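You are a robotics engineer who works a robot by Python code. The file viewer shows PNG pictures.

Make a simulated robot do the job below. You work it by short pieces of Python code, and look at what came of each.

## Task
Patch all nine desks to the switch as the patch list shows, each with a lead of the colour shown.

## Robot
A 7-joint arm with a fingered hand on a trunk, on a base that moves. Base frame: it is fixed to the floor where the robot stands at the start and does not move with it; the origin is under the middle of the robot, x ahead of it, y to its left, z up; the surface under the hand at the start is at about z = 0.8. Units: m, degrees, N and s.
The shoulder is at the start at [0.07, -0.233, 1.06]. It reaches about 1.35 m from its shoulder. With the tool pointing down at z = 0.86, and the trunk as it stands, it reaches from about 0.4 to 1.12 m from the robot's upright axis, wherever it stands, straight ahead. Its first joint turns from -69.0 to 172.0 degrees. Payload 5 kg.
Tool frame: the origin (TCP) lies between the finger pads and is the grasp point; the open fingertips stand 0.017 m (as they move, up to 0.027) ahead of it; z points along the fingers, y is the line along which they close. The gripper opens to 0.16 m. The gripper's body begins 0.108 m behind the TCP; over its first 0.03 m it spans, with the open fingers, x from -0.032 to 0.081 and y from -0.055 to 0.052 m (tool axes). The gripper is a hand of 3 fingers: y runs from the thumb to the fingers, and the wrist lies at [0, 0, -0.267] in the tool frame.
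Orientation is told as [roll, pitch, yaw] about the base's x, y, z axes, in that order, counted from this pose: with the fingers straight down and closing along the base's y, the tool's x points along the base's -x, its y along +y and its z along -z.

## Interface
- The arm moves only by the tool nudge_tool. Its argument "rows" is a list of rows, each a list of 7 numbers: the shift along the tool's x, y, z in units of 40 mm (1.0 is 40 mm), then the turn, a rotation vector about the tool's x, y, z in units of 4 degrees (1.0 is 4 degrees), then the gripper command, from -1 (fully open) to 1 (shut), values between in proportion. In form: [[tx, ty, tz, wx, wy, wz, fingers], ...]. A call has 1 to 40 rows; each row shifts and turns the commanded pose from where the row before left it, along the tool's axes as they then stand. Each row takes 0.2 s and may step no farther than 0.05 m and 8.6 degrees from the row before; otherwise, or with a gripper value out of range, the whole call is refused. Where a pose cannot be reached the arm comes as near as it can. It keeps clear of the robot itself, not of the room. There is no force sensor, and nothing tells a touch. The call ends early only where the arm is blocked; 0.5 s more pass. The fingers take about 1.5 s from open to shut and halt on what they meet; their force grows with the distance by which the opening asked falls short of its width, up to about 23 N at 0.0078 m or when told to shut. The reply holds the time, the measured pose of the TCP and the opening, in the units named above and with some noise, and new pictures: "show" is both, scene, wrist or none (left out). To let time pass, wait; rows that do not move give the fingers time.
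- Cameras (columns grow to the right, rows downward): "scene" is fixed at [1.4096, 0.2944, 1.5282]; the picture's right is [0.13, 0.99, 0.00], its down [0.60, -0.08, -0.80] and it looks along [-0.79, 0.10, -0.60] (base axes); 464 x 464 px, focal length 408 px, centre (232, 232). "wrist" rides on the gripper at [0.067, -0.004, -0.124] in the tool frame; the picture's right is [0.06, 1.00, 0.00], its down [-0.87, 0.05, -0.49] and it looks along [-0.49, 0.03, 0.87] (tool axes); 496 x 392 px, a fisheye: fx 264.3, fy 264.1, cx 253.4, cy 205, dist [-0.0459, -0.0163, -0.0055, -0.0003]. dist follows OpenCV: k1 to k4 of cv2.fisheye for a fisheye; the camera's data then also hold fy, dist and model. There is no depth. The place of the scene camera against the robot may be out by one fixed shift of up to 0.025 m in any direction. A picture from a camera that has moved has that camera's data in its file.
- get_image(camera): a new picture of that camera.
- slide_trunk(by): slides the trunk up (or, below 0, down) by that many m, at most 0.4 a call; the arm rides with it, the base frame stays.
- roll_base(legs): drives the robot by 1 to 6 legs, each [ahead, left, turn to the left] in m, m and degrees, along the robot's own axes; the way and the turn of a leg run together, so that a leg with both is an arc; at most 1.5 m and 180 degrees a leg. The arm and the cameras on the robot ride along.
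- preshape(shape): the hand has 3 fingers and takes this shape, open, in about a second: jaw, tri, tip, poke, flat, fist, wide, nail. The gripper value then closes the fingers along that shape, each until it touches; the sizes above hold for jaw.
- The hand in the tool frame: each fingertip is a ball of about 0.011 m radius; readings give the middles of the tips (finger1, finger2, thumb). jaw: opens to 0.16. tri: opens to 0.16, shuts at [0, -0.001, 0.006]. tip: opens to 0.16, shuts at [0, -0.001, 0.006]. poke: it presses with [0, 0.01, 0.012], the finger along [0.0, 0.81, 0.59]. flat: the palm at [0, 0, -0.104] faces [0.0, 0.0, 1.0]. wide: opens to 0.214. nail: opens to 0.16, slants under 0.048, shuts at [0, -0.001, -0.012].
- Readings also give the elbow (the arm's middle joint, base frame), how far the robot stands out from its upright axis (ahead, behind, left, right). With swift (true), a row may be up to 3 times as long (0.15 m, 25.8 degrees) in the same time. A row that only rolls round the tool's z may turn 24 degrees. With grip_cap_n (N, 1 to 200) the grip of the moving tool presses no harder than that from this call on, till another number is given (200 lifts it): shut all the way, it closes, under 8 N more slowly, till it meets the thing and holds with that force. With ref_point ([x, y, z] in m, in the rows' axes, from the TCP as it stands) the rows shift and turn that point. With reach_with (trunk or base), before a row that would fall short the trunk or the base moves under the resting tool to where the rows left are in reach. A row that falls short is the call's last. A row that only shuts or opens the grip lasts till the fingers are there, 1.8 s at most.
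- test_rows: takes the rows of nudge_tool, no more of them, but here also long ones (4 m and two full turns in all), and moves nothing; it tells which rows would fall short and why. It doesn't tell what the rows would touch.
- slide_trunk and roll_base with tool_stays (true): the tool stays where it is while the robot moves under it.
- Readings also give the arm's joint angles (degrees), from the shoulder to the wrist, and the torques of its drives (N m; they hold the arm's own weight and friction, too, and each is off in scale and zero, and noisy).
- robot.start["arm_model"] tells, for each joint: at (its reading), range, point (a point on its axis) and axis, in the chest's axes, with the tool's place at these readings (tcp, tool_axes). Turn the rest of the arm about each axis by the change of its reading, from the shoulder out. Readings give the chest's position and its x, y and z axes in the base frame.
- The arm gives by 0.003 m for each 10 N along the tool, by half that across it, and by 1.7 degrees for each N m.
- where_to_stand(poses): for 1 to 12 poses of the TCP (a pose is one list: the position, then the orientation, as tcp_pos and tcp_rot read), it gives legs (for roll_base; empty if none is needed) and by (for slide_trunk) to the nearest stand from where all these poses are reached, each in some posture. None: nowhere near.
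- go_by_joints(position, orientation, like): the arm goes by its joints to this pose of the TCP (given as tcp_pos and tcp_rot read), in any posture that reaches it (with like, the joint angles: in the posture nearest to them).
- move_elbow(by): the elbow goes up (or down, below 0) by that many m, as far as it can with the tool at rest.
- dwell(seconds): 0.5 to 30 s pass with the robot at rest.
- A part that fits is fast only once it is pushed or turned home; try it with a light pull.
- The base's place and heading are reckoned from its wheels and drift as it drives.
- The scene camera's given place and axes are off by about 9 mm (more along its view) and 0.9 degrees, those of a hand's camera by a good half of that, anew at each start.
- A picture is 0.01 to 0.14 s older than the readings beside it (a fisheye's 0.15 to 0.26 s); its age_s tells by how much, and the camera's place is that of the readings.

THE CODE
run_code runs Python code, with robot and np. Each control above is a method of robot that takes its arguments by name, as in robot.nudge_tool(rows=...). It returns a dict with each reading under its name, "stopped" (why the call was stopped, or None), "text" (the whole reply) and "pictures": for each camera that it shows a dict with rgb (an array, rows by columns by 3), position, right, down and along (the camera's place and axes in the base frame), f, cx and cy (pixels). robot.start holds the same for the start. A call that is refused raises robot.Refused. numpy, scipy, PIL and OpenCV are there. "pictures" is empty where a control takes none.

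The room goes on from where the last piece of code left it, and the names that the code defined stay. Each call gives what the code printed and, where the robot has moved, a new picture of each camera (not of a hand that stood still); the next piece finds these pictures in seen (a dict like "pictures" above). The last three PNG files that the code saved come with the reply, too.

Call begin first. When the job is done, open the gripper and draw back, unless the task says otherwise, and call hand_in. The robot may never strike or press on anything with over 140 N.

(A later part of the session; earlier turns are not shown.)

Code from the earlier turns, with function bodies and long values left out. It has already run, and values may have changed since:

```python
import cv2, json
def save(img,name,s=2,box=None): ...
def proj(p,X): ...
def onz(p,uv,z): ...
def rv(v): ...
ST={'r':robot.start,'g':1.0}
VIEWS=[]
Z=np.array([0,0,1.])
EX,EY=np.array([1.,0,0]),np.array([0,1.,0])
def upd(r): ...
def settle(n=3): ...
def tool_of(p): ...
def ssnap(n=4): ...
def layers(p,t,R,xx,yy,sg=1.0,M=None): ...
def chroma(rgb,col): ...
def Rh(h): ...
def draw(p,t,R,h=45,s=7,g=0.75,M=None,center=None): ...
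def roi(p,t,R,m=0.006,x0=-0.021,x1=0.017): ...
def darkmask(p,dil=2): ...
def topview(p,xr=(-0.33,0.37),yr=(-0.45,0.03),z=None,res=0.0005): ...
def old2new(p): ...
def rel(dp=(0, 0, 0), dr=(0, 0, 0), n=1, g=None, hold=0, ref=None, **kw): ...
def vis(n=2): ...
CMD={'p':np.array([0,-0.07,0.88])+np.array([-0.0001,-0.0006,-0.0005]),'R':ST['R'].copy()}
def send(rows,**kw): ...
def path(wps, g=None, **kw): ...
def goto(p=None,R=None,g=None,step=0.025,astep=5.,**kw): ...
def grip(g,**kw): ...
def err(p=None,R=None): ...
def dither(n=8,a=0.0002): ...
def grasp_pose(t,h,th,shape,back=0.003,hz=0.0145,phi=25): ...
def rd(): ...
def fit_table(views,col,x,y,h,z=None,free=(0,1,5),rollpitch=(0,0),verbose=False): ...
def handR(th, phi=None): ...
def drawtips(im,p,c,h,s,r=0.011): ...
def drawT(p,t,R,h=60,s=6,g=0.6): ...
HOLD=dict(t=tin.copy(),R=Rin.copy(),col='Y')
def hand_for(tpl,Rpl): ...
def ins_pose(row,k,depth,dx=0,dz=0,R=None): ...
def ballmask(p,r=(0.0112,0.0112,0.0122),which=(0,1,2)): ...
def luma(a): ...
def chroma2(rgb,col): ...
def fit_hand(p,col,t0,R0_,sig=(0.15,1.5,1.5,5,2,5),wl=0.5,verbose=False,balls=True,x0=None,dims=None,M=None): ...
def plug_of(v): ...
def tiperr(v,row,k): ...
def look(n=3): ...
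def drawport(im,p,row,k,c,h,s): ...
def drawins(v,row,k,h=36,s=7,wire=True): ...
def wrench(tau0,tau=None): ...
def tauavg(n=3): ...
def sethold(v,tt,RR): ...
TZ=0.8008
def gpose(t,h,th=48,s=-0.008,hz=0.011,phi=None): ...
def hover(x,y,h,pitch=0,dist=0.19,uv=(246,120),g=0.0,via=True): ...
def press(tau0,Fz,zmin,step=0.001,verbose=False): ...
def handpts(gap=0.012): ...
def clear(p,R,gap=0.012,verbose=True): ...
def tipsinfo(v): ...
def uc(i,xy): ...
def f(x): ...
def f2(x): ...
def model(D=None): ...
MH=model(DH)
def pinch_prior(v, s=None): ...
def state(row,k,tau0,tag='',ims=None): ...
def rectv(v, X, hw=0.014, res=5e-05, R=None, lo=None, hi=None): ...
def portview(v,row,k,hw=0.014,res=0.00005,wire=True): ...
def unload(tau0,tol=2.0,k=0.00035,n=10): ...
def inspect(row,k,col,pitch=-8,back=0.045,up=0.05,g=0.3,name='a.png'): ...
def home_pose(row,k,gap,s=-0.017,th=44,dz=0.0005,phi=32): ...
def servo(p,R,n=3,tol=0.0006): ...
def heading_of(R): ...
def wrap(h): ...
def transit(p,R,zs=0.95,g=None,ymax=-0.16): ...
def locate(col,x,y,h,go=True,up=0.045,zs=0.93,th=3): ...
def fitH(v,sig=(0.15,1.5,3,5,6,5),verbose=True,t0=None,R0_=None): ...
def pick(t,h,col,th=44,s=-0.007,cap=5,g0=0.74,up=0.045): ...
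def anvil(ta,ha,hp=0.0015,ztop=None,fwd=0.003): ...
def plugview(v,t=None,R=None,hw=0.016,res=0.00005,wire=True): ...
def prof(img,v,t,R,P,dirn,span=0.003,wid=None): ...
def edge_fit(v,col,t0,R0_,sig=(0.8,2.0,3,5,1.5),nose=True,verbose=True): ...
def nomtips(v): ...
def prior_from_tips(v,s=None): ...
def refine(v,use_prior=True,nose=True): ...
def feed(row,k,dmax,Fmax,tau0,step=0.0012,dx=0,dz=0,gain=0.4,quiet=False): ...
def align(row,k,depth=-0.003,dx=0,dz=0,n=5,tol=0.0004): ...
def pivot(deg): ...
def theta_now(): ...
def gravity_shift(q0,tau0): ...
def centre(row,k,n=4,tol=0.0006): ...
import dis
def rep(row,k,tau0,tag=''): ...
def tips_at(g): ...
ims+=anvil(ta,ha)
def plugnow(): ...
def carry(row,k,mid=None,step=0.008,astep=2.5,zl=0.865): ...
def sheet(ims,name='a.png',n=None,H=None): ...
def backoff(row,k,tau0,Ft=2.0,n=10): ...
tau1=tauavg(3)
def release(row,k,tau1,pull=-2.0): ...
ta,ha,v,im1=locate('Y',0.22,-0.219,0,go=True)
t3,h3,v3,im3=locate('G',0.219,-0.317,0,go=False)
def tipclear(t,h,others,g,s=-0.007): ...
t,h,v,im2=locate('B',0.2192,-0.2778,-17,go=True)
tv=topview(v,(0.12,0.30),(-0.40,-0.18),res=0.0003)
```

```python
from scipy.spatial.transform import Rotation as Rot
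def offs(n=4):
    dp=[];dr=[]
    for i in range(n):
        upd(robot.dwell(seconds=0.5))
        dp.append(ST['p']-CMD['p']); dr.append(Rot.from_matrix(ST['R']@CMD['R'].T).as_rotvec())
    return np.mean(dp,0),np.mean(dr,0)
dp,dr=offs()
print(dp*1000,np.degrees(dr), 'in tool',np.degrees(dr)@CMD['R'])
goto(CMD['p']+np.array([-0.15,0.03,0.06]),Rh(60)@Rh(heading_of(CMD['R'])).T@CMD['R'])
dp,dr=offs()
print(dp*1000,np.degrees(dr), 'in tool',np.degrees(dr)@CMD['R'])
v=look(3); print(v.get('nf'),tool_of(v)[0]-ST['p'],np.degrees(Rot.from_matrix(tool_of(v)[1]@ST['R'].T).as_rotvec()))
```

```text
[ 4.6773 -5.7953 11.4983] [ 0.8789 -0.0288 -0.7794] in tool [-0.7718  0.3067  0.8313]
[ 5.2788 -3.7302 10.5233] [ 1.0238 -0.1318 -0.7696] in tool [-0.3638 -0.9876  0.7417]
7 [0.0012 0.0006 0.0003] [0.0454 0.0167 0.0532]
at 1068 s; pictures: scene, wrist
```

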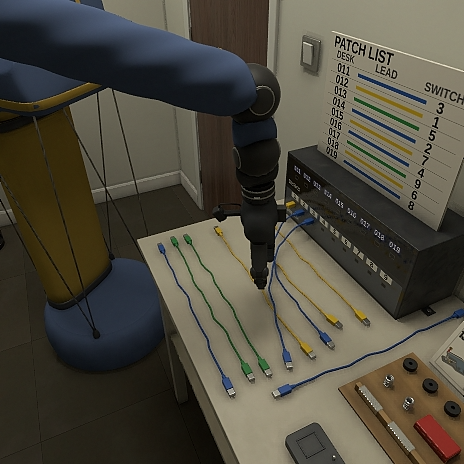

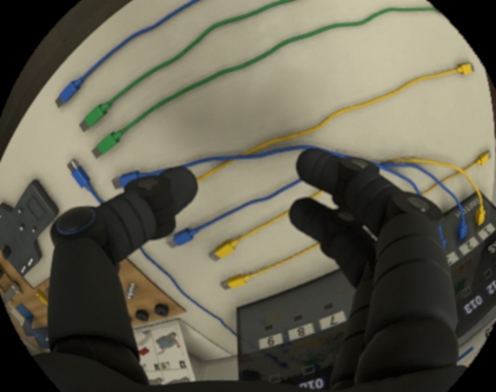

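```python
def resync(n=3,verbose=True):
    dp,dr=offs(n)
    CMD['p']=CMD['p']+dp; CMD['R']=rv(dr)@CMD['R'] 
    if verbose: print('resync',np.round(dp*1000,1),np.round(np.degrees(dr),2))
print(rv(np.array([0,0,0.1])))
resync(4)
print(VIEWS[-1].keys(), len(VIEWS))
for v_ in VIEWS[-14:]:
    print(np.round(tool_of(v_)[0],4), v_.get('nf'))
dis.dis(send)
```

```text
o L11)
                STORE_FAST               5 (w)
                LOAD_GLOBAL              8 (CMD)
                LOAD_CONST               3 ('p')
                BINARY_SUBSCR
                LOAD_GLOBAL              8 (CMD)
                LOAD_CONST               4 ('R')
                BINARY_SUBSCR
                LOAD_GLOBAL             10 (np)
                LOAD_ATTR               13 (array + NULL|self)
                LOAD_FAST                5 (w)
                LOAD_CONST               0 (None)
                LOAD_CONST               5 (3)
                BINARY_SLICE
                CALL                     1
                BINARY_OP                4 (@)
                LOAD_CONST               6 (0.04)
                BINARY_OP                5 (*)
                BINARY_OP                0 (+)
                LOAD_GLOBAL              8 (CMD)
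                LOAD_CONST               3 ('p')
                STORE_SUBSCR
                LOAD_GLOBAL              8 (CMD)
                LOAD_CONST               4 ('R')
                BINARY_SUBSCR
                LOAD_GLOBAL             15 (rv + NULL)
                LOAD_GLOBAL             10 (np)
                LOAD_ATTR               17 (radians + NULL|self)
                LOAD_GLOBAL             10 (np)
                LOAD_ATTR               13 (array + NULL|self)
                LOAD_FAST                5 (w)
                LOAD_CONST               5 (3)
                LOAD_CONST               7 (6)
                BINARY_SLICE
                CALL                     1
                LOAD_CONST               8 (4)
                BINARY_OP                5 (*)
                CALL                     1
                CALL                     1
                BINARY_OP                4 (@)
                LOAD_GLOBAL              8 (CMD)
                LOAD_CONST               4 ('R')
                STORE_SUBSCR
                JUMP_BACKWARD          131 (to L10)
       L11:     END_FOR
                POP_TOP

   8            LOAD_GLOBAL             19 (any + NULL)
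                LOAD_CONST               9 (<code object <genexpr> at 0x7f18a193ec10, file "code31", line 8>)
                MAKE_FUNCTION
                LOAD_FAST                2 (r)
                LOAD_CONST              10 ('text')
                BINARY_SUBSCR
                LOAD_ATTR               21 (split + NULL|self)
                LOAD_CONST              11 ('\n')
                CALL                     1
                GET_ITER
                CALL                     0
                CALL                     1
                STORE_FAST               6 (short)

   9            LOAD_FAST                2 (r)
                LOAD_CONST              12 ('stopped')
                BINARY_SUBSCR
                TO_BOOL
                POP_JUMP_IF_TRUE       111 (to L13)
                LOAD_FAST                6 (short)
                TO_BOOL
                POP_JUMP_IF_FALSE       52 (to L12)
                LOAD_GLOBAL             10 (np)
                LOAD_ATTR               22 (linalg)
                LOAD_ATTR               25 (norm + NULL|self)
                LOAD_GLOBAL              8 (CMD)
                LOAD_CONST               3 ('p')
                BINARY_SUBSCR
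                LOAD_GLOBAL             26 (ST)
                LOAD_CONST               3 ('p')
                BINARY_SUBSCR
                BINARY_OP               10 (-)
                CALL                     1
                LOAD_CONST              13 (0.004)
                COMPARE_OP             148 (bool(>))
                POP_JUMP_IF_TRUE        52 (to L13)
       L12:     LOAD_GLOBAL             10 (np)
                LOAD_ATTR               22 (linalg)
                LOAD_ATTR               25 (norm + NULL|self)
                LOAD_GLOBAL              8 (CMD)
                LOAD_CONST               3 ('p')
                BINARY_SUBSCR
                LOAD_GLOBAL             26 (ST)
                LOAD_CONST               3 ('p')
                BINARY_SUBSCR
                BINARY_OP               10 (-)
                CALL                     1
                LOAD_CONST              14 (0.02)
                COMPARE_OP             148 (bool(>))
                POP_JUMP_IF_FALSE      103 (to L14)

  10   L13:     LOAD_GLOBAL             29 (print + NULL)
                LOAD_CONST              15 ('RESYNC')
                LOAD_GLOBAL             26 (ST)
                LOAD_CONST               3 ('p')
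                BINARY_SUBSCR
                LOAD_GLOBAL              8 (CMD)
                LOAD_CONST               3 ('p')
                BINARY_SUBSCR
                BINARY_OP               10 (-)
                LOAD_CONST              16 (1000)
                BINARY_OP                5 (*)
                CALL                     2
                POP_TOP
                LOAD_GLOBAL             26 (ST)
                LOAD_CONST               3 ('p')
                BINARY_SUBSCR
                LOAD_ATTR               31 (copy + NULL|self)
                CALL                     0
                LOAD_GLOBAL              8 (CMD)
                LOAD_CONST               3 ('p')
                STORE_SUBSCR
                LOAD_GLOBAL             26 (ST)
                LOAD_CONST               4 ('R')
                BINARY_SUBSCR
                LOAD_ATTR               31 (copy + NULL|self)
                CALL                     0
                LOAD_GLOBAL              8 (CMD)
                LOAD_CONST               4 ('R')
                STORE_SUBSCR
                LOAD_CONST              17 (True)
                LOAD_GLOBAL             26 (ST)
                LOAD_CONST              18 ('bad')
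                STORE_SUBSCR
                LOAD_FAST                2 (r)
                RETURN_VALUE

   4   L14:     LOAD_FAST                0 (rows)
                TO_BOOL
                POP_JUMP_IF_FALSE        3 (to L15)
                EXTENDED_ARG             1
                JUMP_BACKWARD          491 (to L1)

  11   L15:     LOAD_CONST              19 (False)
                LOAD_GLOBAL             26 (ST)
                LOAD_CONST              18 ('bad')
                STORE_SUBSCR

  12            LOAD_FAST_CHECK          2 (r)
                RETURN_VALUE

  --   L16:     SWAP                     2
                POP_TOP

   5            SWAP                     2
                STORE_FAST               3 (x)
                RERAISE                  0

  --   L17:     SWAP                     2
                POP_TOP

   5            SWAP                     3
                STORE_FAST               3 (x)
                STORE_FAST               2 (r)
                RERAISE                  0
ExceptionTable:
  L2 to L4 -> L17 [3]
  L4 to L7 -> L16 [6]
  L7 to L9 -> L17 [3]
  L16 to L17 -> L17 [3]

Disassembly of <code object <genexpr> at 0x7f18a193ec10, file "code31", line 8>:
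   8           RETURN_GENERATOR
               POP_TOP
       L1:     RESUME                   0
               LOAD_FAST                0 (.0)
               GET_ITER
       L2:     FOR_ITER                31 (to L3)
               STORE_FAST_LOAD_FAST    17 (l, l)
               LOAD_ATTR                1 (split + NULL|self)
               LOAD_CONST               0 (':')
               CALL                     1
               LOAD_CONST               1 (0)
               BINARY_SUBSCR
               LOAD_GLOBAL              2 (KNOWN)
               CONTAINS_OP              1
               YIELD_VALUE              0
               RESUME                   5
               POP_TOP
               JUMP_BACKWARD           33 (to L2)
       L3:     END_FOR
               POP_TOP
               RETURN_CONST             2 (None)

  --   L4:     CALL_INTRINSIC_1         3 (INTRINSIC_STOPITERATION_ERROR)
               RERAISE                  1
ExceptionTable:
  L1 to L4 -> L4 [0] lasti
at 1070 s; pictures: scene, wrist
```

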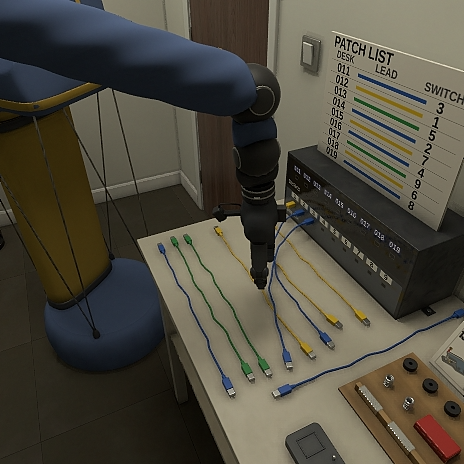

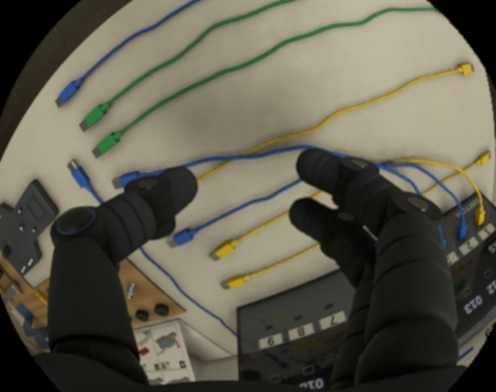

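```python
t,h,v,im2=locate('B',0.2216,-0.268,-17,go=True)
resync()
ta,ha,v,im1=locate('Y',0.2203,-0.2207,5,go=False)
print(tipclear(t,h,[(t3,h3),(ta,ha)],0.75))
ims=pick(t,h,'B',g0=0.75)
print(offs(1))
ims+=anvil(ta,ha)
sheet(ims,H=380)
```

```text
plug B [ 0.2207 -0.2672  0.8057] h -17.1 rms 0.039 rp [0. 0.]
resync [ 0.6  0.4 -0.2] [-0.16  0.35  0.27]
plug Y [ 0.2198 -0.2204  0.8057] h 5.4 rms 0.042 rp [0. 0.]
[np.float64(9.0), np.float64(10.4)]
hand fit [-0.    0.9   1.03  0.44 -0.56  0.38  1.83 -1.96] rms 0.42 tip shift [-0.    1.06  1.27]
touch 4.0 pressed 3.5 [-0.2  2.7 -9.3]
hand fit [-0.1   0.41 -0.94 -1.92  1.3   3.85  1.93 -2.56] rms 0.42 tip shift [-0.16  2.04 -1.52]
hand fit [ 0.   -0.25 -0.36  2.26 -1.32 -1.51  0.92 -1.11] rms 0.47 tip shift [-0.01 -0.9   0.19]
tips in plug frame [[-7.1, 14.3, 8.0], [7.9, -5.2, 25.4], [-8.3, -16.7, 8.7]] gap 0.0041
(array([-0.0012, -0.    ,  0.0002]), array([-0.0032, -0.0071, -0.0004]))
(4.2 0.3 31.1) (3.1 0.2 31.1) (3.8 0.3 31.1) (2.4 -0.7 32.2) (1.9 -1.7 32.2) (0.5 -2.7 33.1) (0.1 -5.1 33.1) (-0.8 -5.3 32.0) (-0.1 -4.4 32.9) (-1.1 -4.5 31.8) (-2.8 -4.6 31.8) (-3.4 -3.9 32.7) (-4.3 -4.6 32.7) (-4.7 -10.3 32.7) (-4.1 -10.2 32.7) (-4.1 -10.2 32.7) 
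hand fit [ 0.01  0.15  0.95 -6.29  4.51 -3.88  0.71 -7.91] rms 0.37 tip shift [-0.12 -1.61 -0.88]
tips in plug frame [[-8.6, 14.3, 2.7], [5.2, -11.7, 18.1], [-8.2, -17.0, 1.7]] gap 0.002
at 1133 s; pictures: scene, wrist, a.png
```

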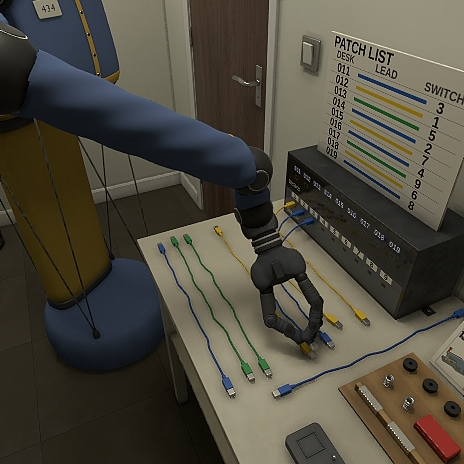

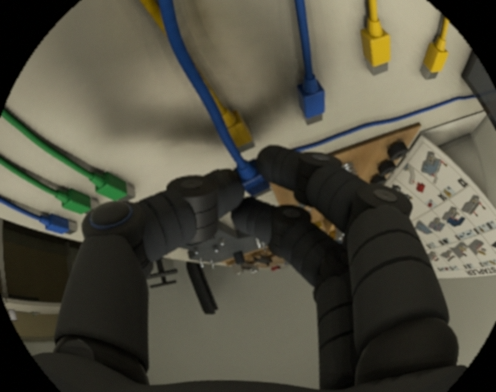

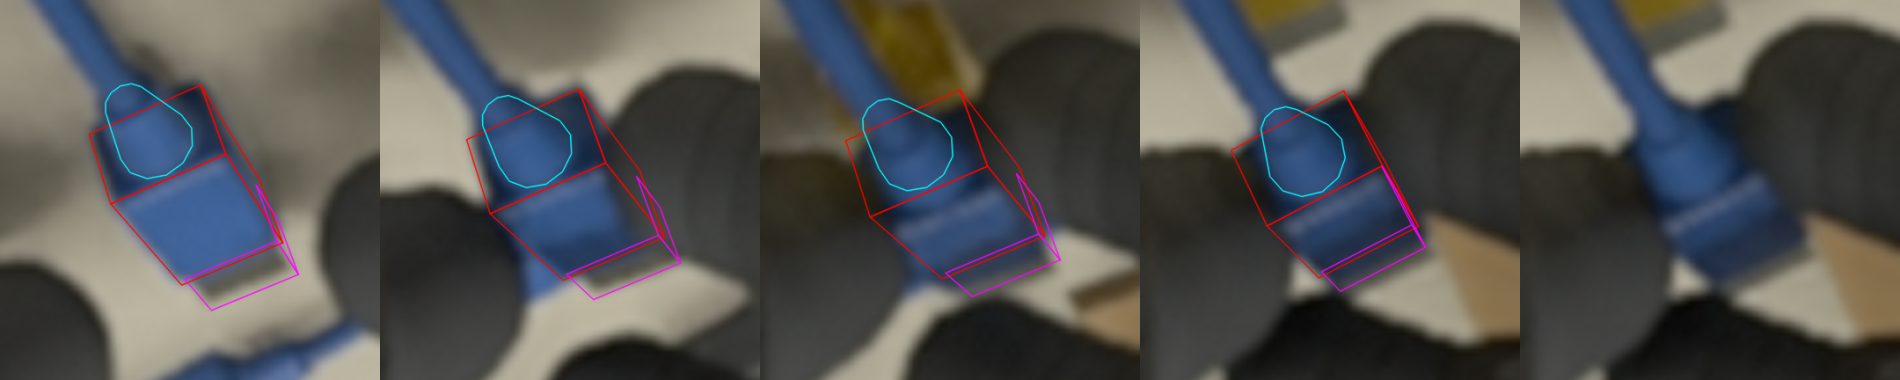

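```python
def approach(row,k,mid=None,prior=True,**kw):
    if prior:
        HOLD['t'],HOLD['R']=prior_from_tips(VIEWS[-1])
    carry(row,k,mid=mid,**kw)
    v=look(16); refine(v); im1=plugview(v)
    align(row,k)
    v=look(12); refine(v)
    align(row,k)
    v=look(12)
    sheet([im1,plugview(v),drawins(v,row,k)],H=600)
    return v
v=approach('d',1,mid=[(0.05,-0.26,0.93,45),(-0.14,-0.21,0.95,90)],zl=0.88)
```

```text
edge fit [ 0.94  1.13  1.48 -2.62  1.62] tip shift [-0.04  1.61  2.26] fr-0.2 fr-0.1 fr0.0 fr0.2 re-0.1 re0.0 re0.1 re-0.1 re0.2 re-0.3 no0.2
tips in plug frame [[-8.2, 13.4, 1.2], [4.1, -11.8, 17.9], [-9.0, -18.0, 1.5]] gap 0.0036
aligned 11 [ 0.4  -0.03  0.16] [-0.1 -0.3  0.1]
edge fit [ 0.74 -0.03 -0.27 -0.25  1.65] tip shift [-0.01  1.45  0.07] fr-0.1 fr0.1 fr0.0 fr0.1 re-0.0 re0.1 re0.1 re-0.1 re0.3 re-0.4 no0.1
tips in plug frame [[-8.3, 13.5, 1.1], [4.2, -11.4, 18.0], [-9.0, -17.8, 1.7]] gap 0.0036
aligned 11 [-0.16 -0.12 -0.14] [-0.1  0.1  0. ]
at 1161 s; pictures: scene, wrist, a.png
```

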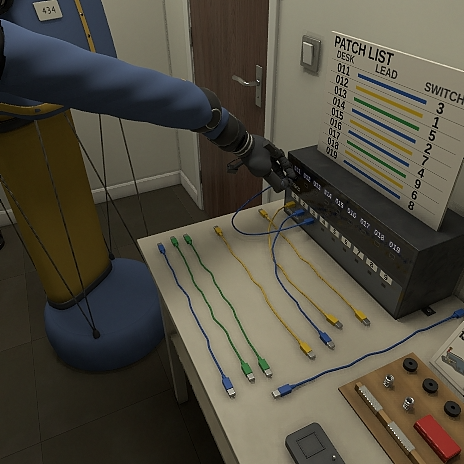

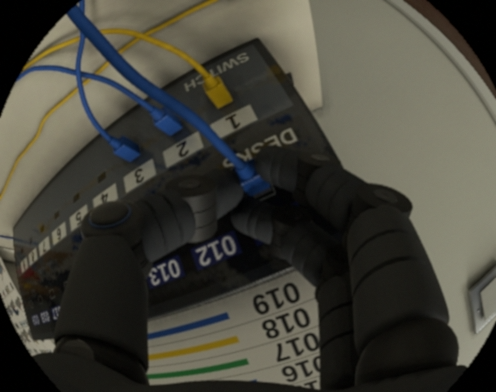

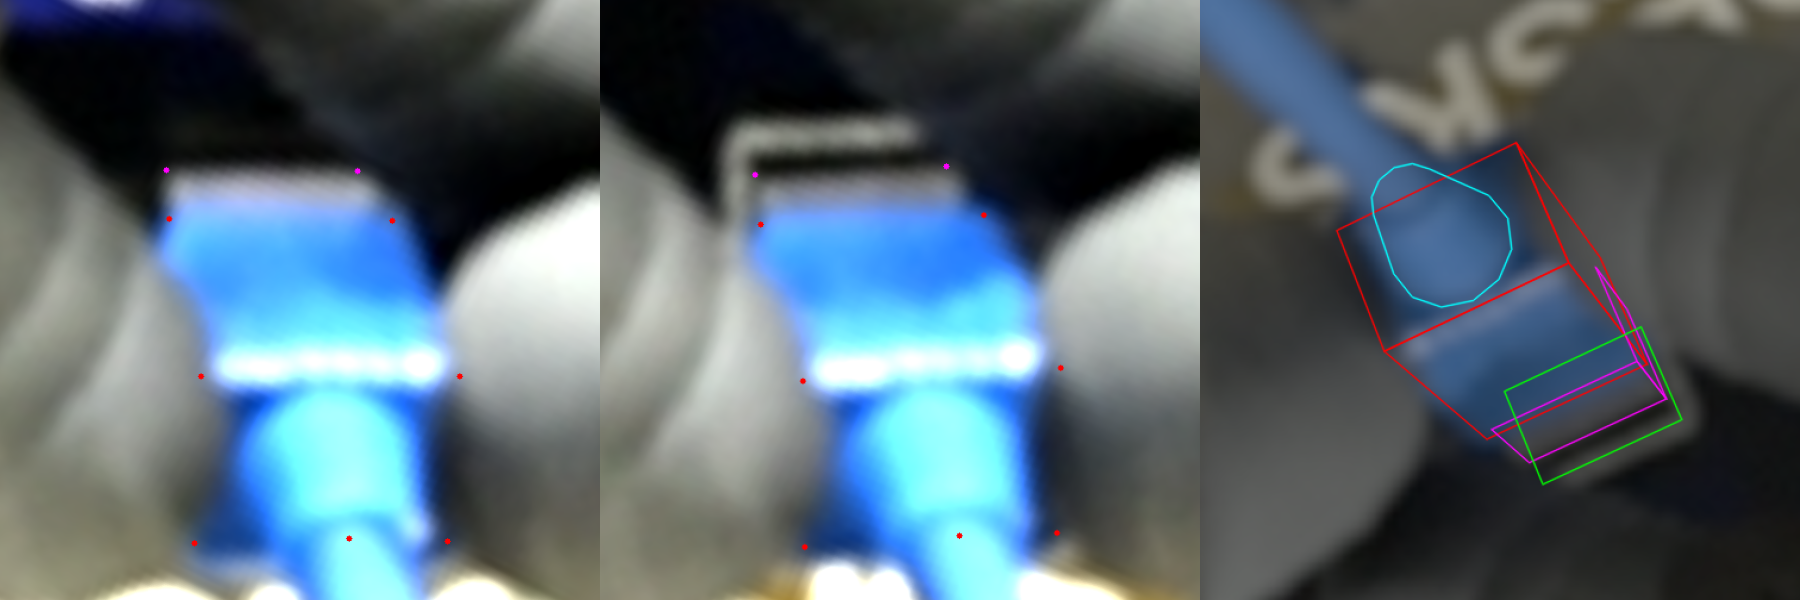

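```python
tau0=tauavg(3)
feed('d',1,0.0065,10,tau0)
v=look(8); sheet([plugview(v),drawins(v,'d',1)])
print(theta_now())
```

```text
feed (-0.3 -3.3 -0.1|0 -1 0) (-0.6 -2.5 0.5|0 -1 0) (-0.1 -2.3 1.2|-0 0 -0) (0.4 -0.7 0.3|-0 0 -0) (0.4 0.8 0.1|0 1 -1) (0.6 2.4 0.4|0 2 1) (0.3 3.2 0.1|-0 3 0) (-0.1 4.3 0.1|-1 3 -0) (0.3 5.1 -0.2|-0 4 -1) (0.2 5.4 -0.7|-0 3 -0) (0.3 6.4 -0.2|0 6 -0) (0.4 7.1 -0.2|0 7 0)
46.34175501768635
at 1178 s; pictures: scene, wrist, a.png
```

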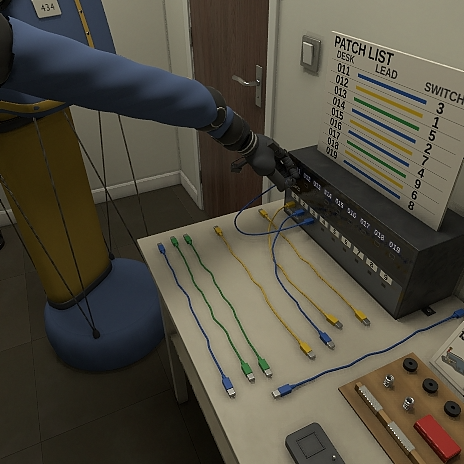

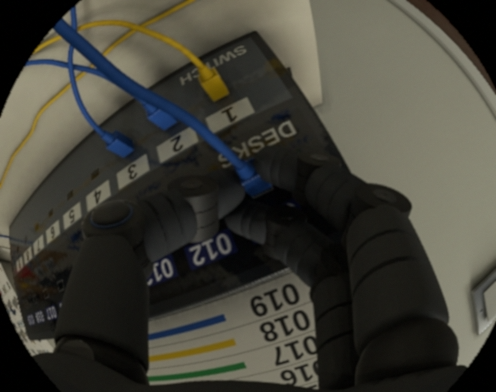

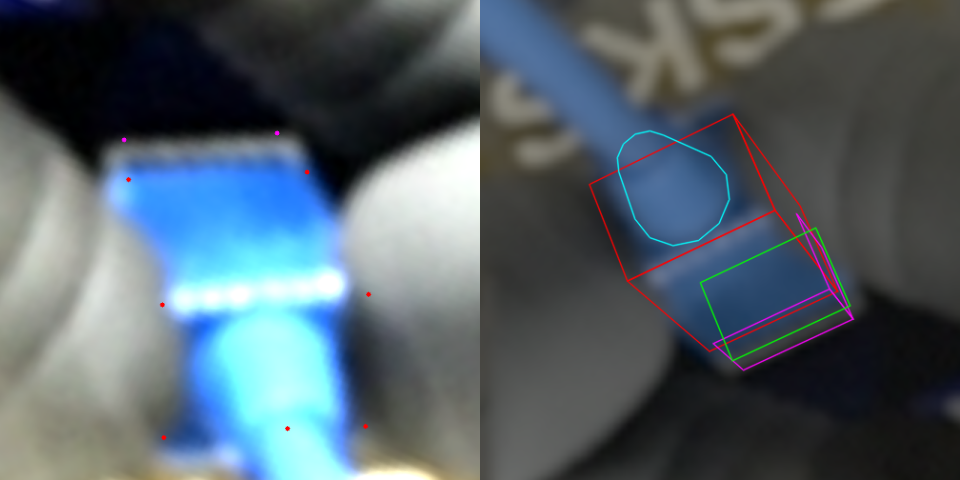

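```python
def seat(row,k,tau0,th=62,Fmax=24):
    global tau1
    backoff(row,k,tau0,3)
    pivot(th-theta_now())
    centre(row,k)
    tau1=tauavg(3)
    feed(row,k,0.0145,Fmax,tau1)
    v=look(8); sheet([plugview(v),drawins(v,row,k)],'b.png')
    e,a=tiperr(v,row,k)
    return e
e=seat('d',1,tau0); print(e)
```

```text
backoff F [-1.4 -0.7 -1.8]
centred 9 [ 0.6  6.6 -0.4]
feed (0.6 6.7 -0.3|0 0 -0) (0.4 7.0 -0.9|-1 3 -1) (0.1 7.0 -0.5|-1 4 -1) (0.1 7.3 -0.0|-1 6 -1) (-0.0 8.2 -0.4|-0 7 -1) (-0.1 8.6 -0.0|-1 8 -0) (-0.4 11.7 0.6|-1 7 -0) (-0.1 12.7 0.7|-0 8 -1) (0.0 13.1 0.8|1 8 0) (0.1 13.2 0.3|1 9 -1) (0.0 13.8 0.2|0 15 -0) (0.1 13.8 0.3|1 16 -1) (0.2 14.0 0.0|1 19 -2) (0.1 14.1 0.2|-0 19 -1) (0.1 14.2 0.4|2 22 0) (0.2 14.6 0.2|2 24 -1)
[0.0002 0.0146 0.0002]
at 1209 s; pictures: scene, wrist, b.png
```

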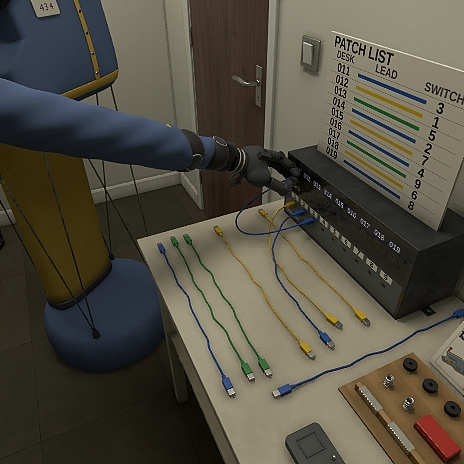

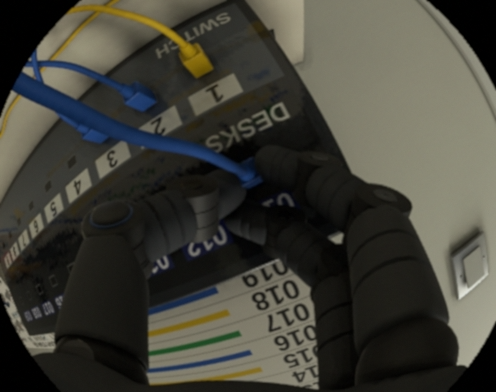

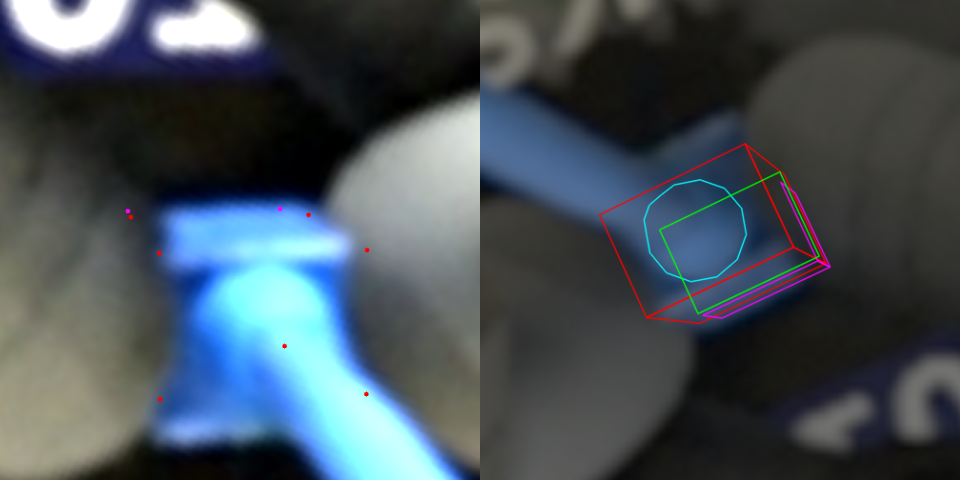

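```python
release('d',1,tau1)
inspect('d',1,'B')
resync()
```

```text
pull (0.2 14.6 0.2|2 25 -2) (-0.0 14.3 0.6|0 18 1) (0.1 14.0 0.7|2 12 0) (0.0 13.5 0.8|-1 6 -0) (0.0 13.2 1.0|-0 2 0) (-0.2 12.9 1.0|-1 -1 0) (-0.7 12.2 1.2|-2 -2 -1)
hand fit [ 0.55  0.12  0.02 -0.44 -0.2   0.36  1.48 -0.04] rms 0.29 tip shift [0.55 0.27 0.11]
d 1 nf 7 gap mm 0.5
resync [-1.5 -0.1  0.7] [-0.1  -0.4  -0.07]
at 1235 s; pictures: scene, wrist, a.png
```

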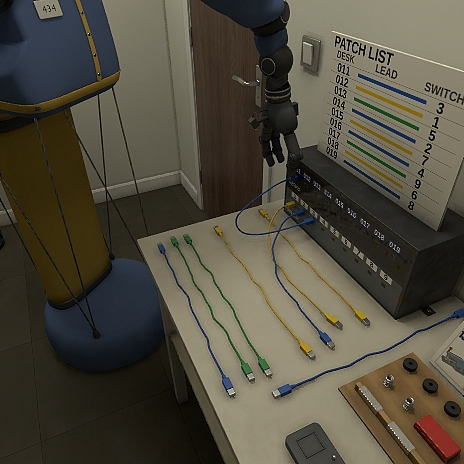

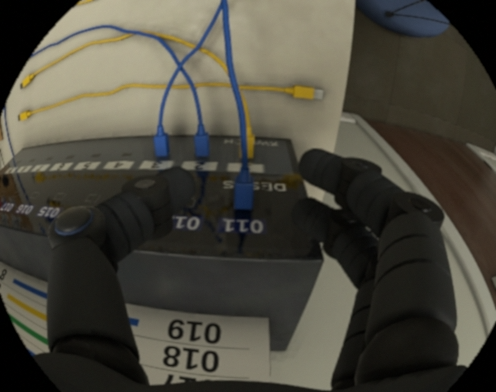

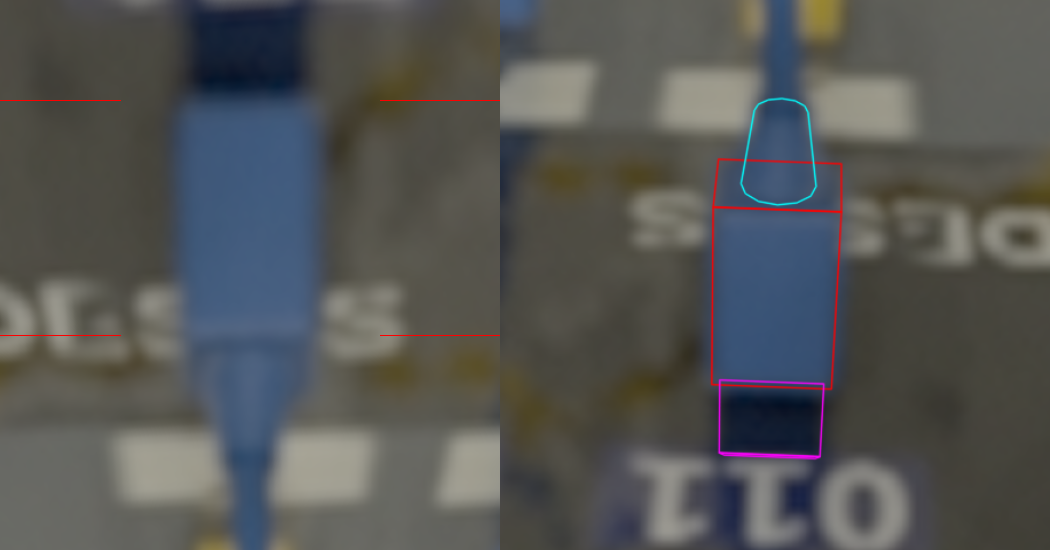

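```python
ta,ha,v,im1=locate('Y',0.2198,-0.2204,5,go=True,zs=1.03)
resync()
t,h,v,im2=locate('Y',0.181,-0.125,12,go=True)
tv=topview(v,(0.05,0.35),(-0.30,-0.0),res=0.0005)
sheet([im1,im2,tv],H=600)
```

```text
plug Y [ 0.2187 -0.2208  0.8057] h 4.4 rms 0.041 rp [0. 0.]
resync [ 0.5  0.6 -1. ] [0.21 0.14 0.29]
plug Y [ 0.1805 -0.1268  0.8057] h 12.4 rms 0.038 rp [0. 0.]
at 1250 s; pictures: scene, wrist, a.png
```

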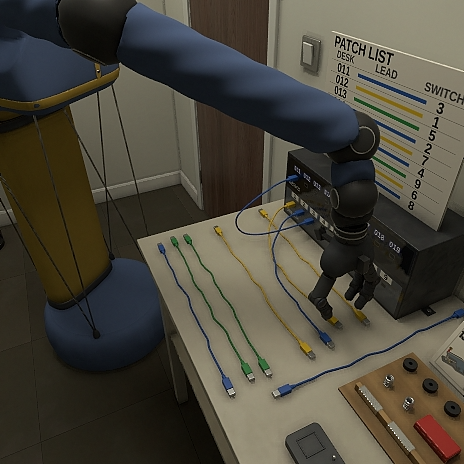

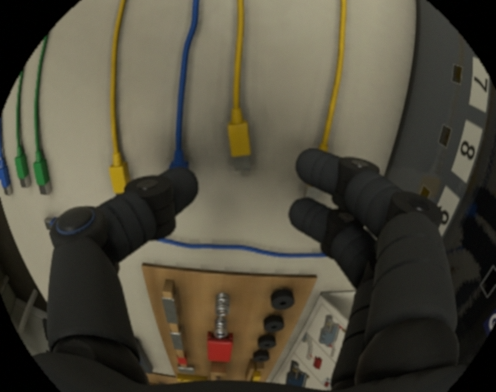

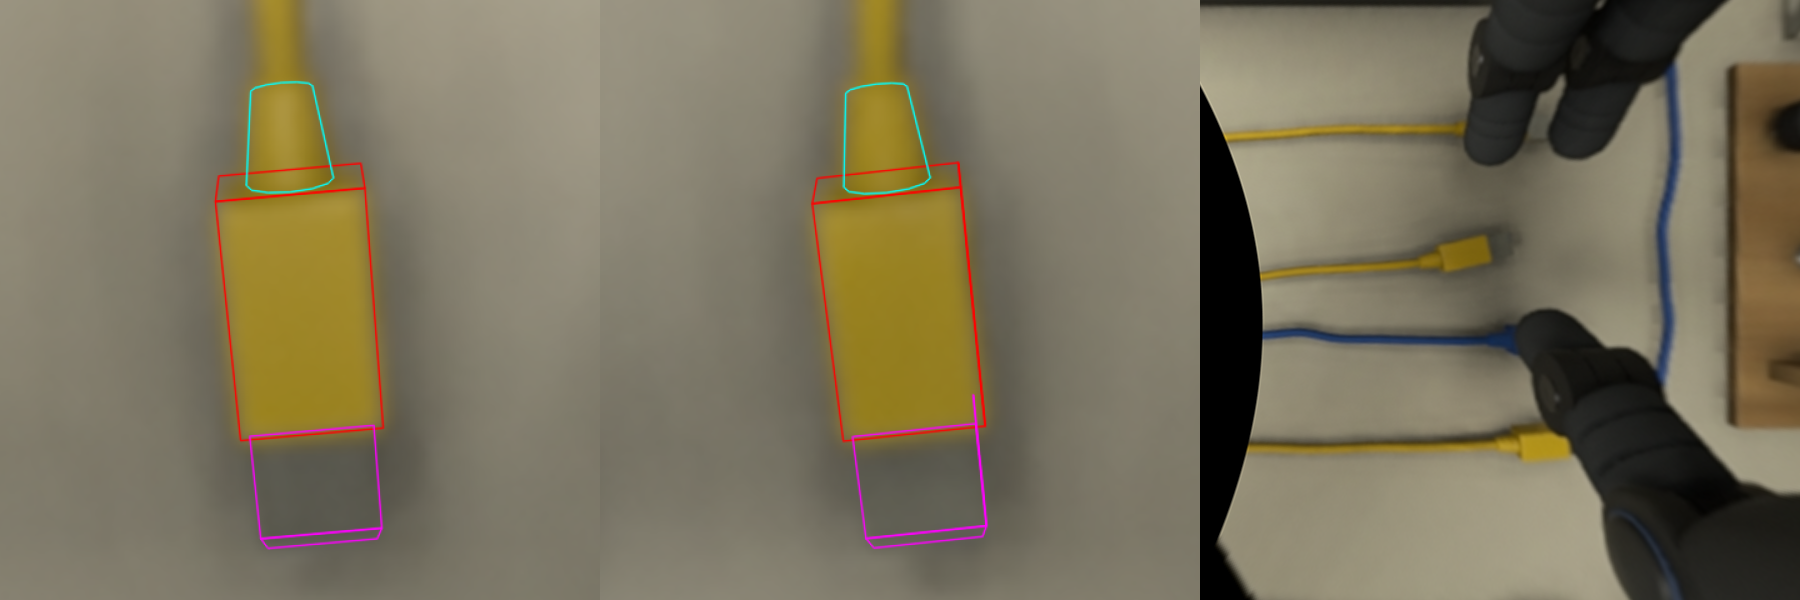

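```python
def findcord(v,col,x,y,h,L=0.018,w=0.012,z=None,res=0.0002):
    R=Rh(h); O=np.array([x,y,(TZ+0.0023) if z is None else z])
    ss=np.arange(-L,L+1e-9,0.002); ws=np.arange(-w,w+1e-9,res)
    P=O+ss[:,None,None]*R[:,0]+ws[None,:,None]*R[:,1]
    uv=np.array(proj(v,P.reshape(-1,3))).reshape(len(ss),len(ws),2).astype(np.float32)
    im=cv2.remap(v['rgb'].astype(np.float32),uv[...,0],uv[...,1],cv2.INTER_LINEAR)
    c=chroma(im,col); c=np.clip(c-np.median(c),0,None); c=np.clip(c-0.3*c.max(1,keepdims=True),0,None)
    m=(c*ws).sum(1)/c.sum(1); k=np.polyfit(ss,m,1)
    t=O+k[1]*R[:,1]; t[2]=TZ+0.0049
    print('cord',np.round(t,4),'h %.1f'%(h+np.degrees(np.arctan(k[0]))),'res %.2f'%(1000*np.std(m-np.polyval(k,ss))))
    return t,h+np.degrees(np.arctan(k[0]))
def hoverat(x,y,h,up=0.045,zs=0.93,g=0.35):
    R=Rh(h)@handR(3,8); p=np.array([x,y,TZ+up])+Rh(h)@np.array([0.018,0,0.012])
    transit(p,R,zs=zs,g=g); return look(4)
print(CMD['p']-t, CMD['R'], Rh(12)@handR(3,8))
tc,hc=findcord(v,'Y',0.13,-0.2235,0)
```

```text
[0.0122 0.0043 0.0581] [[-0.9965 -0.0718  0.0428]
 [-0.0696  0.9963  0.0501]
 [-0.0463  0.0469 -0.9978]] [[-0.9965 -0.0718  0.0428]
 [-0.0696  0.9963  0.0501]
 [-0.0463  0.0469 -0.9978]]
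cord [ 0.13   -0.2252  0.8057] h 1.7 res 0.09
at 1250 s; pictures: none, as the robot has not moved
```

```python
def hoverat(x,y,h,zs=0.93,g=0.35,up=0.058):
    R=Rh(h)@handR(3,8); p=np.array([x,y,TZ+0.0049])+Rh(h)@np.array([0.0127,0.0017,up])
    transit(p,R,zs=zs,g=g); return look(4)
vc=hoverat(0.13,-0.225,2)
tc,hc=findcord(vc,'Y',0.13,-0.225,2)
t,h,v,im2=locate('Y',t[0],t[1],h,go=True)
resync()
ims=pick(t,h,'Y',g0=0.75)
ims+=anvil(tc,hc,ztop=TZ+0.0045)
sheet(ims,H=380)
```

```text
cord [ 0.13   -0.2255  0.8057] h 2.3 res 0.06
plug Y [ 0.1806 -0.1266  0.8057] h 12.2 rms 0.035 rp [0. 0.]
resync [0.1 0.1 1.5] [-0.1   0.04  0.08]
hand fit [-0.01 -0.62 -0.23 -0.69 -0.32  0.49  3.16 -2.05] rms 0.23 tip shift [-0.01 -0.41 -0.09]
touch 6.0 pressed 4.2 [  0.1   2.1 -12.5]
hand fit [-0.06  0.34 -0.34 -1.06  1.33 -2.25  1.43 -2.44] rms 0.24 tip shift [-0.09 -0.62 -0.9 ]
hand fit [-0.02  1.11 -0.76 -0.22  0.05  3.31  4.09 -1.55] rms 0.30 tip shift [-0.06  2.53 -0.78]
tips in plug frame [[-5.7, 14.2, 7.8], [10.9, -4.3, 24.5], [-5.6, -17.1, 9.2]] gap 0.0005
(4.4 0.3 31.4) (3.2 0.3 31.4) (2.0 0.1 31.4) (1.8 -0.1 31.4) (0.5 0.3 31.4) (1.3 0.4 31.4) (-0.7 -0.4 31.4) (-0.8 -3.6 31.4) (-2.4 -0.7 30.1) (-3.6 -1.3 30.1) (-4.2 -1.1 30.1) (-4.6 -2.2 30.1) (-5.0 -5.2 29.2) (-5.0 -6.0 29.2) (-5.1 -8.0 29.2) (-5.3 -10.6 29.2) 
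hand fit [-0.01  0.42 -1.92  1.5   6.89 -0.68  3.54  3.58] rms 0.29 tip shift [-0.19  0.17 -4.86]
tips in plug frame [[-6.8, 14.2, 3.6], [4.9, -8.6, 22.1], [-5.7, -15.5, 6.0]] gap 0.0
at 1315 s; pictures: scene, wrist, a.png
```

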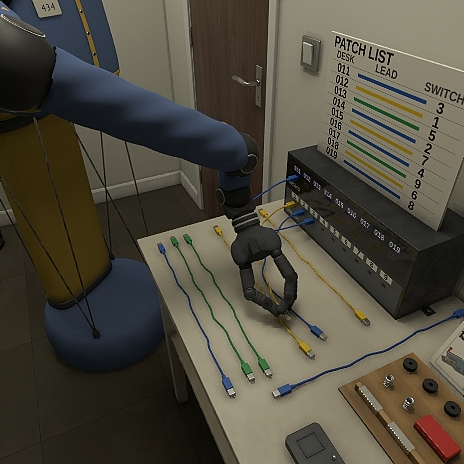

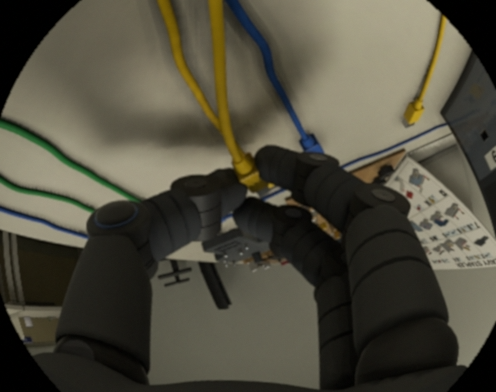

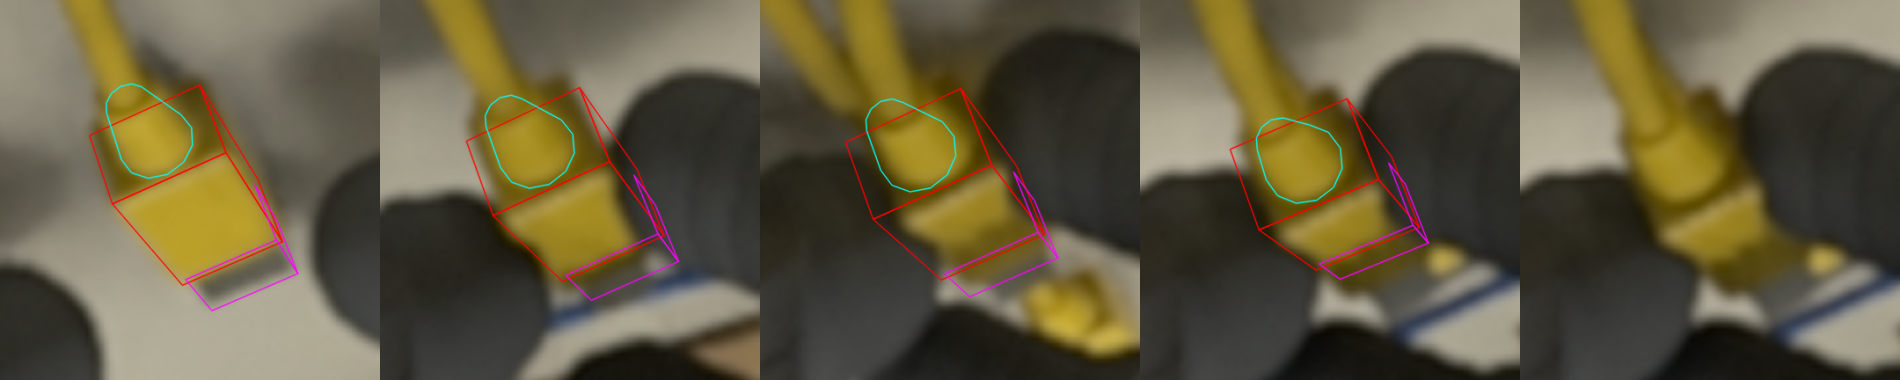

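```python
goto(CMD['p']+Z*0.04-EX*0.03,step=0.008)
v=settle(8)
tt,RR,d,rms=fitH(v,sig=(0.15,1.5,2,5,6,5))
sethold(v,tt,RR); tipsinfo(v)
imA=draw(v,tt,RR,36,6,M=MH); imB=plugview(v)
sheet([imA,imB],'b.png')
v=approach('d',2,mid=[(0.0,-0.25,0.93,45),(-0.10,-0.20,0.96,90)],zl=0.88,prior=False)
```

```text
hand fit [ -0.     0.51  -0.56 -16.97   1.57   2.74   5.68  -2.64] rms 0.37 tip shift [-0.04  1.57 -1.39]
tips in plug frame [[-6.3, 12.2, 7.9], [3.7, -15.6, 19.1], [-6.6, -16.9, 1.5]] gap 0.0
edge fit [ 0.61 -2.04  0.32 10.8  -0.6 ] tip shift [-0.43  0.37 -6.62] fr0.2 fr-0.2 fr0.2 fr-0.4 re-0.4 re-0.1 re0.1 re0.4 re0.1
tips in plug frame [[-8.5, 11.6, 7.3], [-0.2, -14.8, 21.7], [-7.1, -16.2, 2.9]] gap 0.0
aligned 10 [-0.15 -0.03 -0.11] [-0.1 -0.1 -0.1]
edge fit [ 0.53 -2.33  2.19 -4.81 -0.61] tip shift [-0.09  0.23 -0.29] fr-0.4 fr0.3 fr0.1 re-0.0 re-0.0 re-0.1 re0.2
tips in plug frame [[-7.2, 12.1, 9.6], [1.4, -13.7, 24.8], [-7.0, -15.9, 6.7]] gap 0.0
aligned 12 [-0.11 -0.41 -0.35] [-0.1 -0.1  0.3]
at 1347 s; pictures: scene, wrist, b.png, a.png
```

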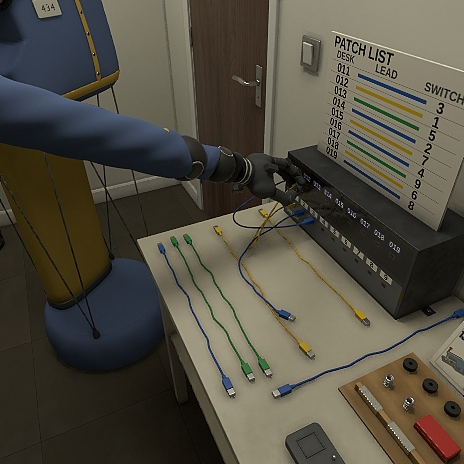

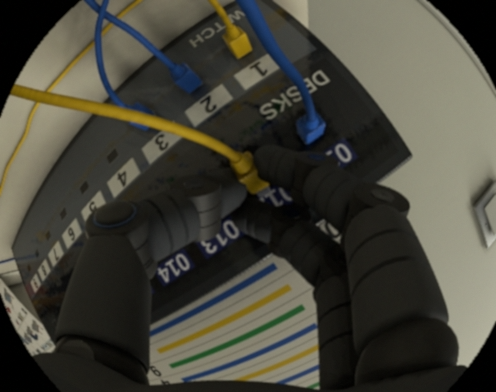

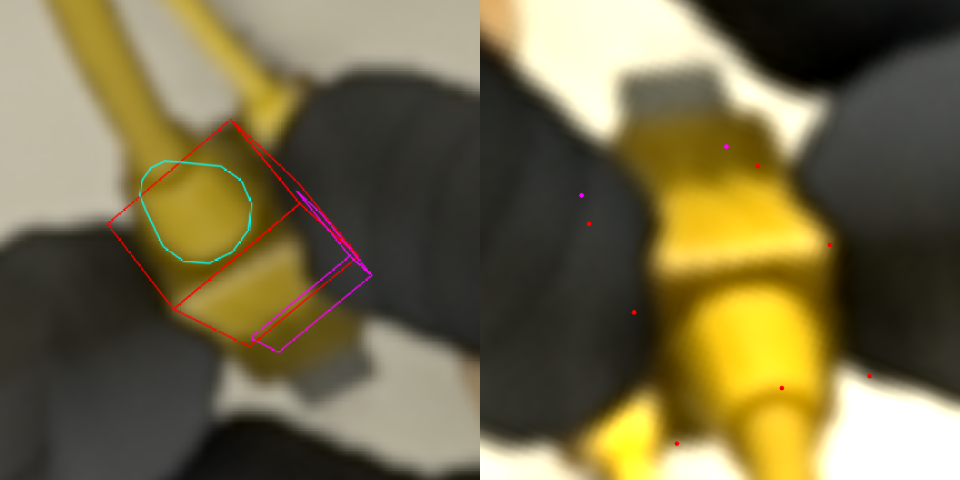

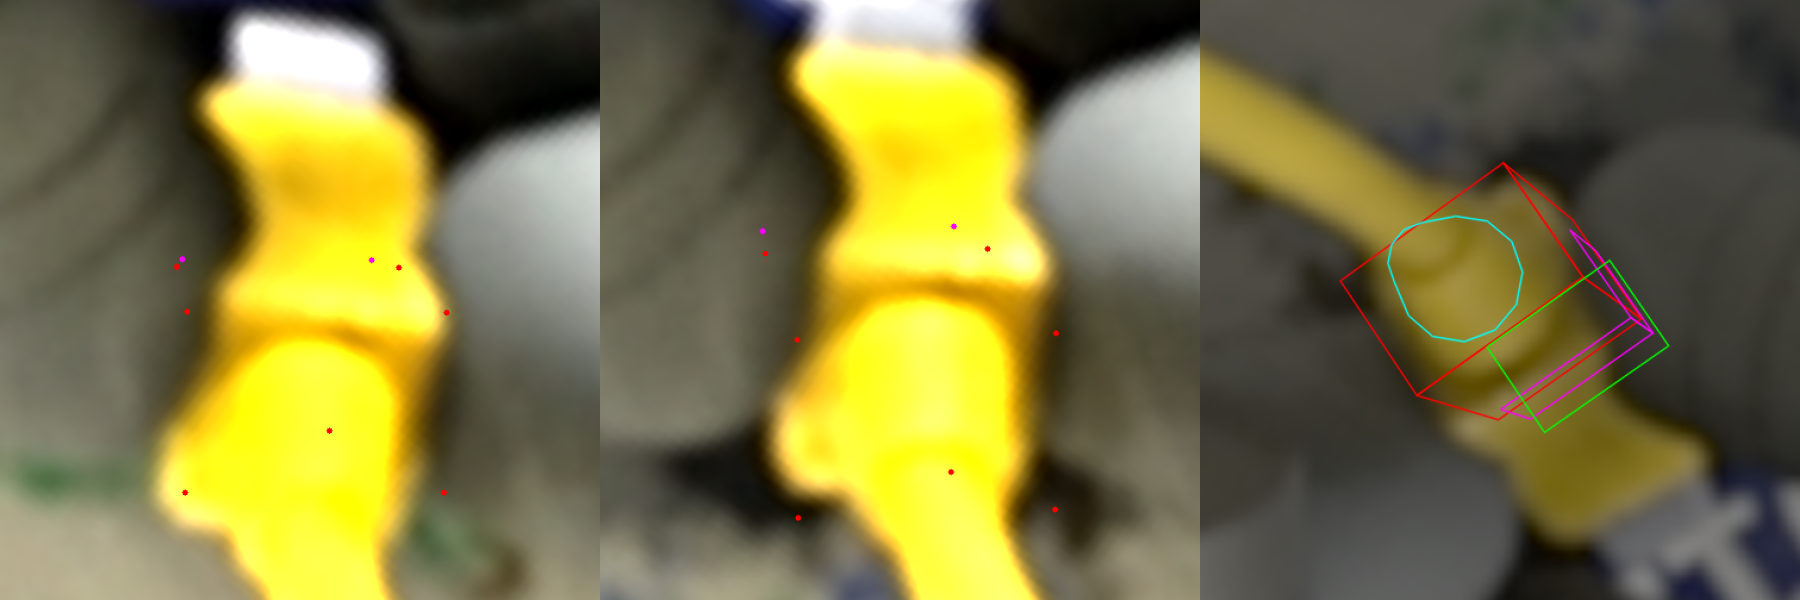

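```python
print(wrench(tauavg(2)))
goto(CMD['p']-EY*0.03,step=0.006)
goto(CMD['p']-EY*0.10+EX*0.08+Z*0.02,step=0.01)
v=look(6)
sp=ssnap(4)
print(np.round(onz(sp,(286,316),TZ+0.005),3))
tv=topview(sp,(-0.32,0.32),(-0.44,0.0),res=0.0006)
save(tv,'b.png',1)
sheet([plugview(v,wire=False),drawT(v,*plug_of(v))])
```

```text
[0.0706 0.235  0.086 ]
[[ 0.128 -0.211  0.806]]
at 1353 s; pictures: scene, wrist, b.png, a.png
```

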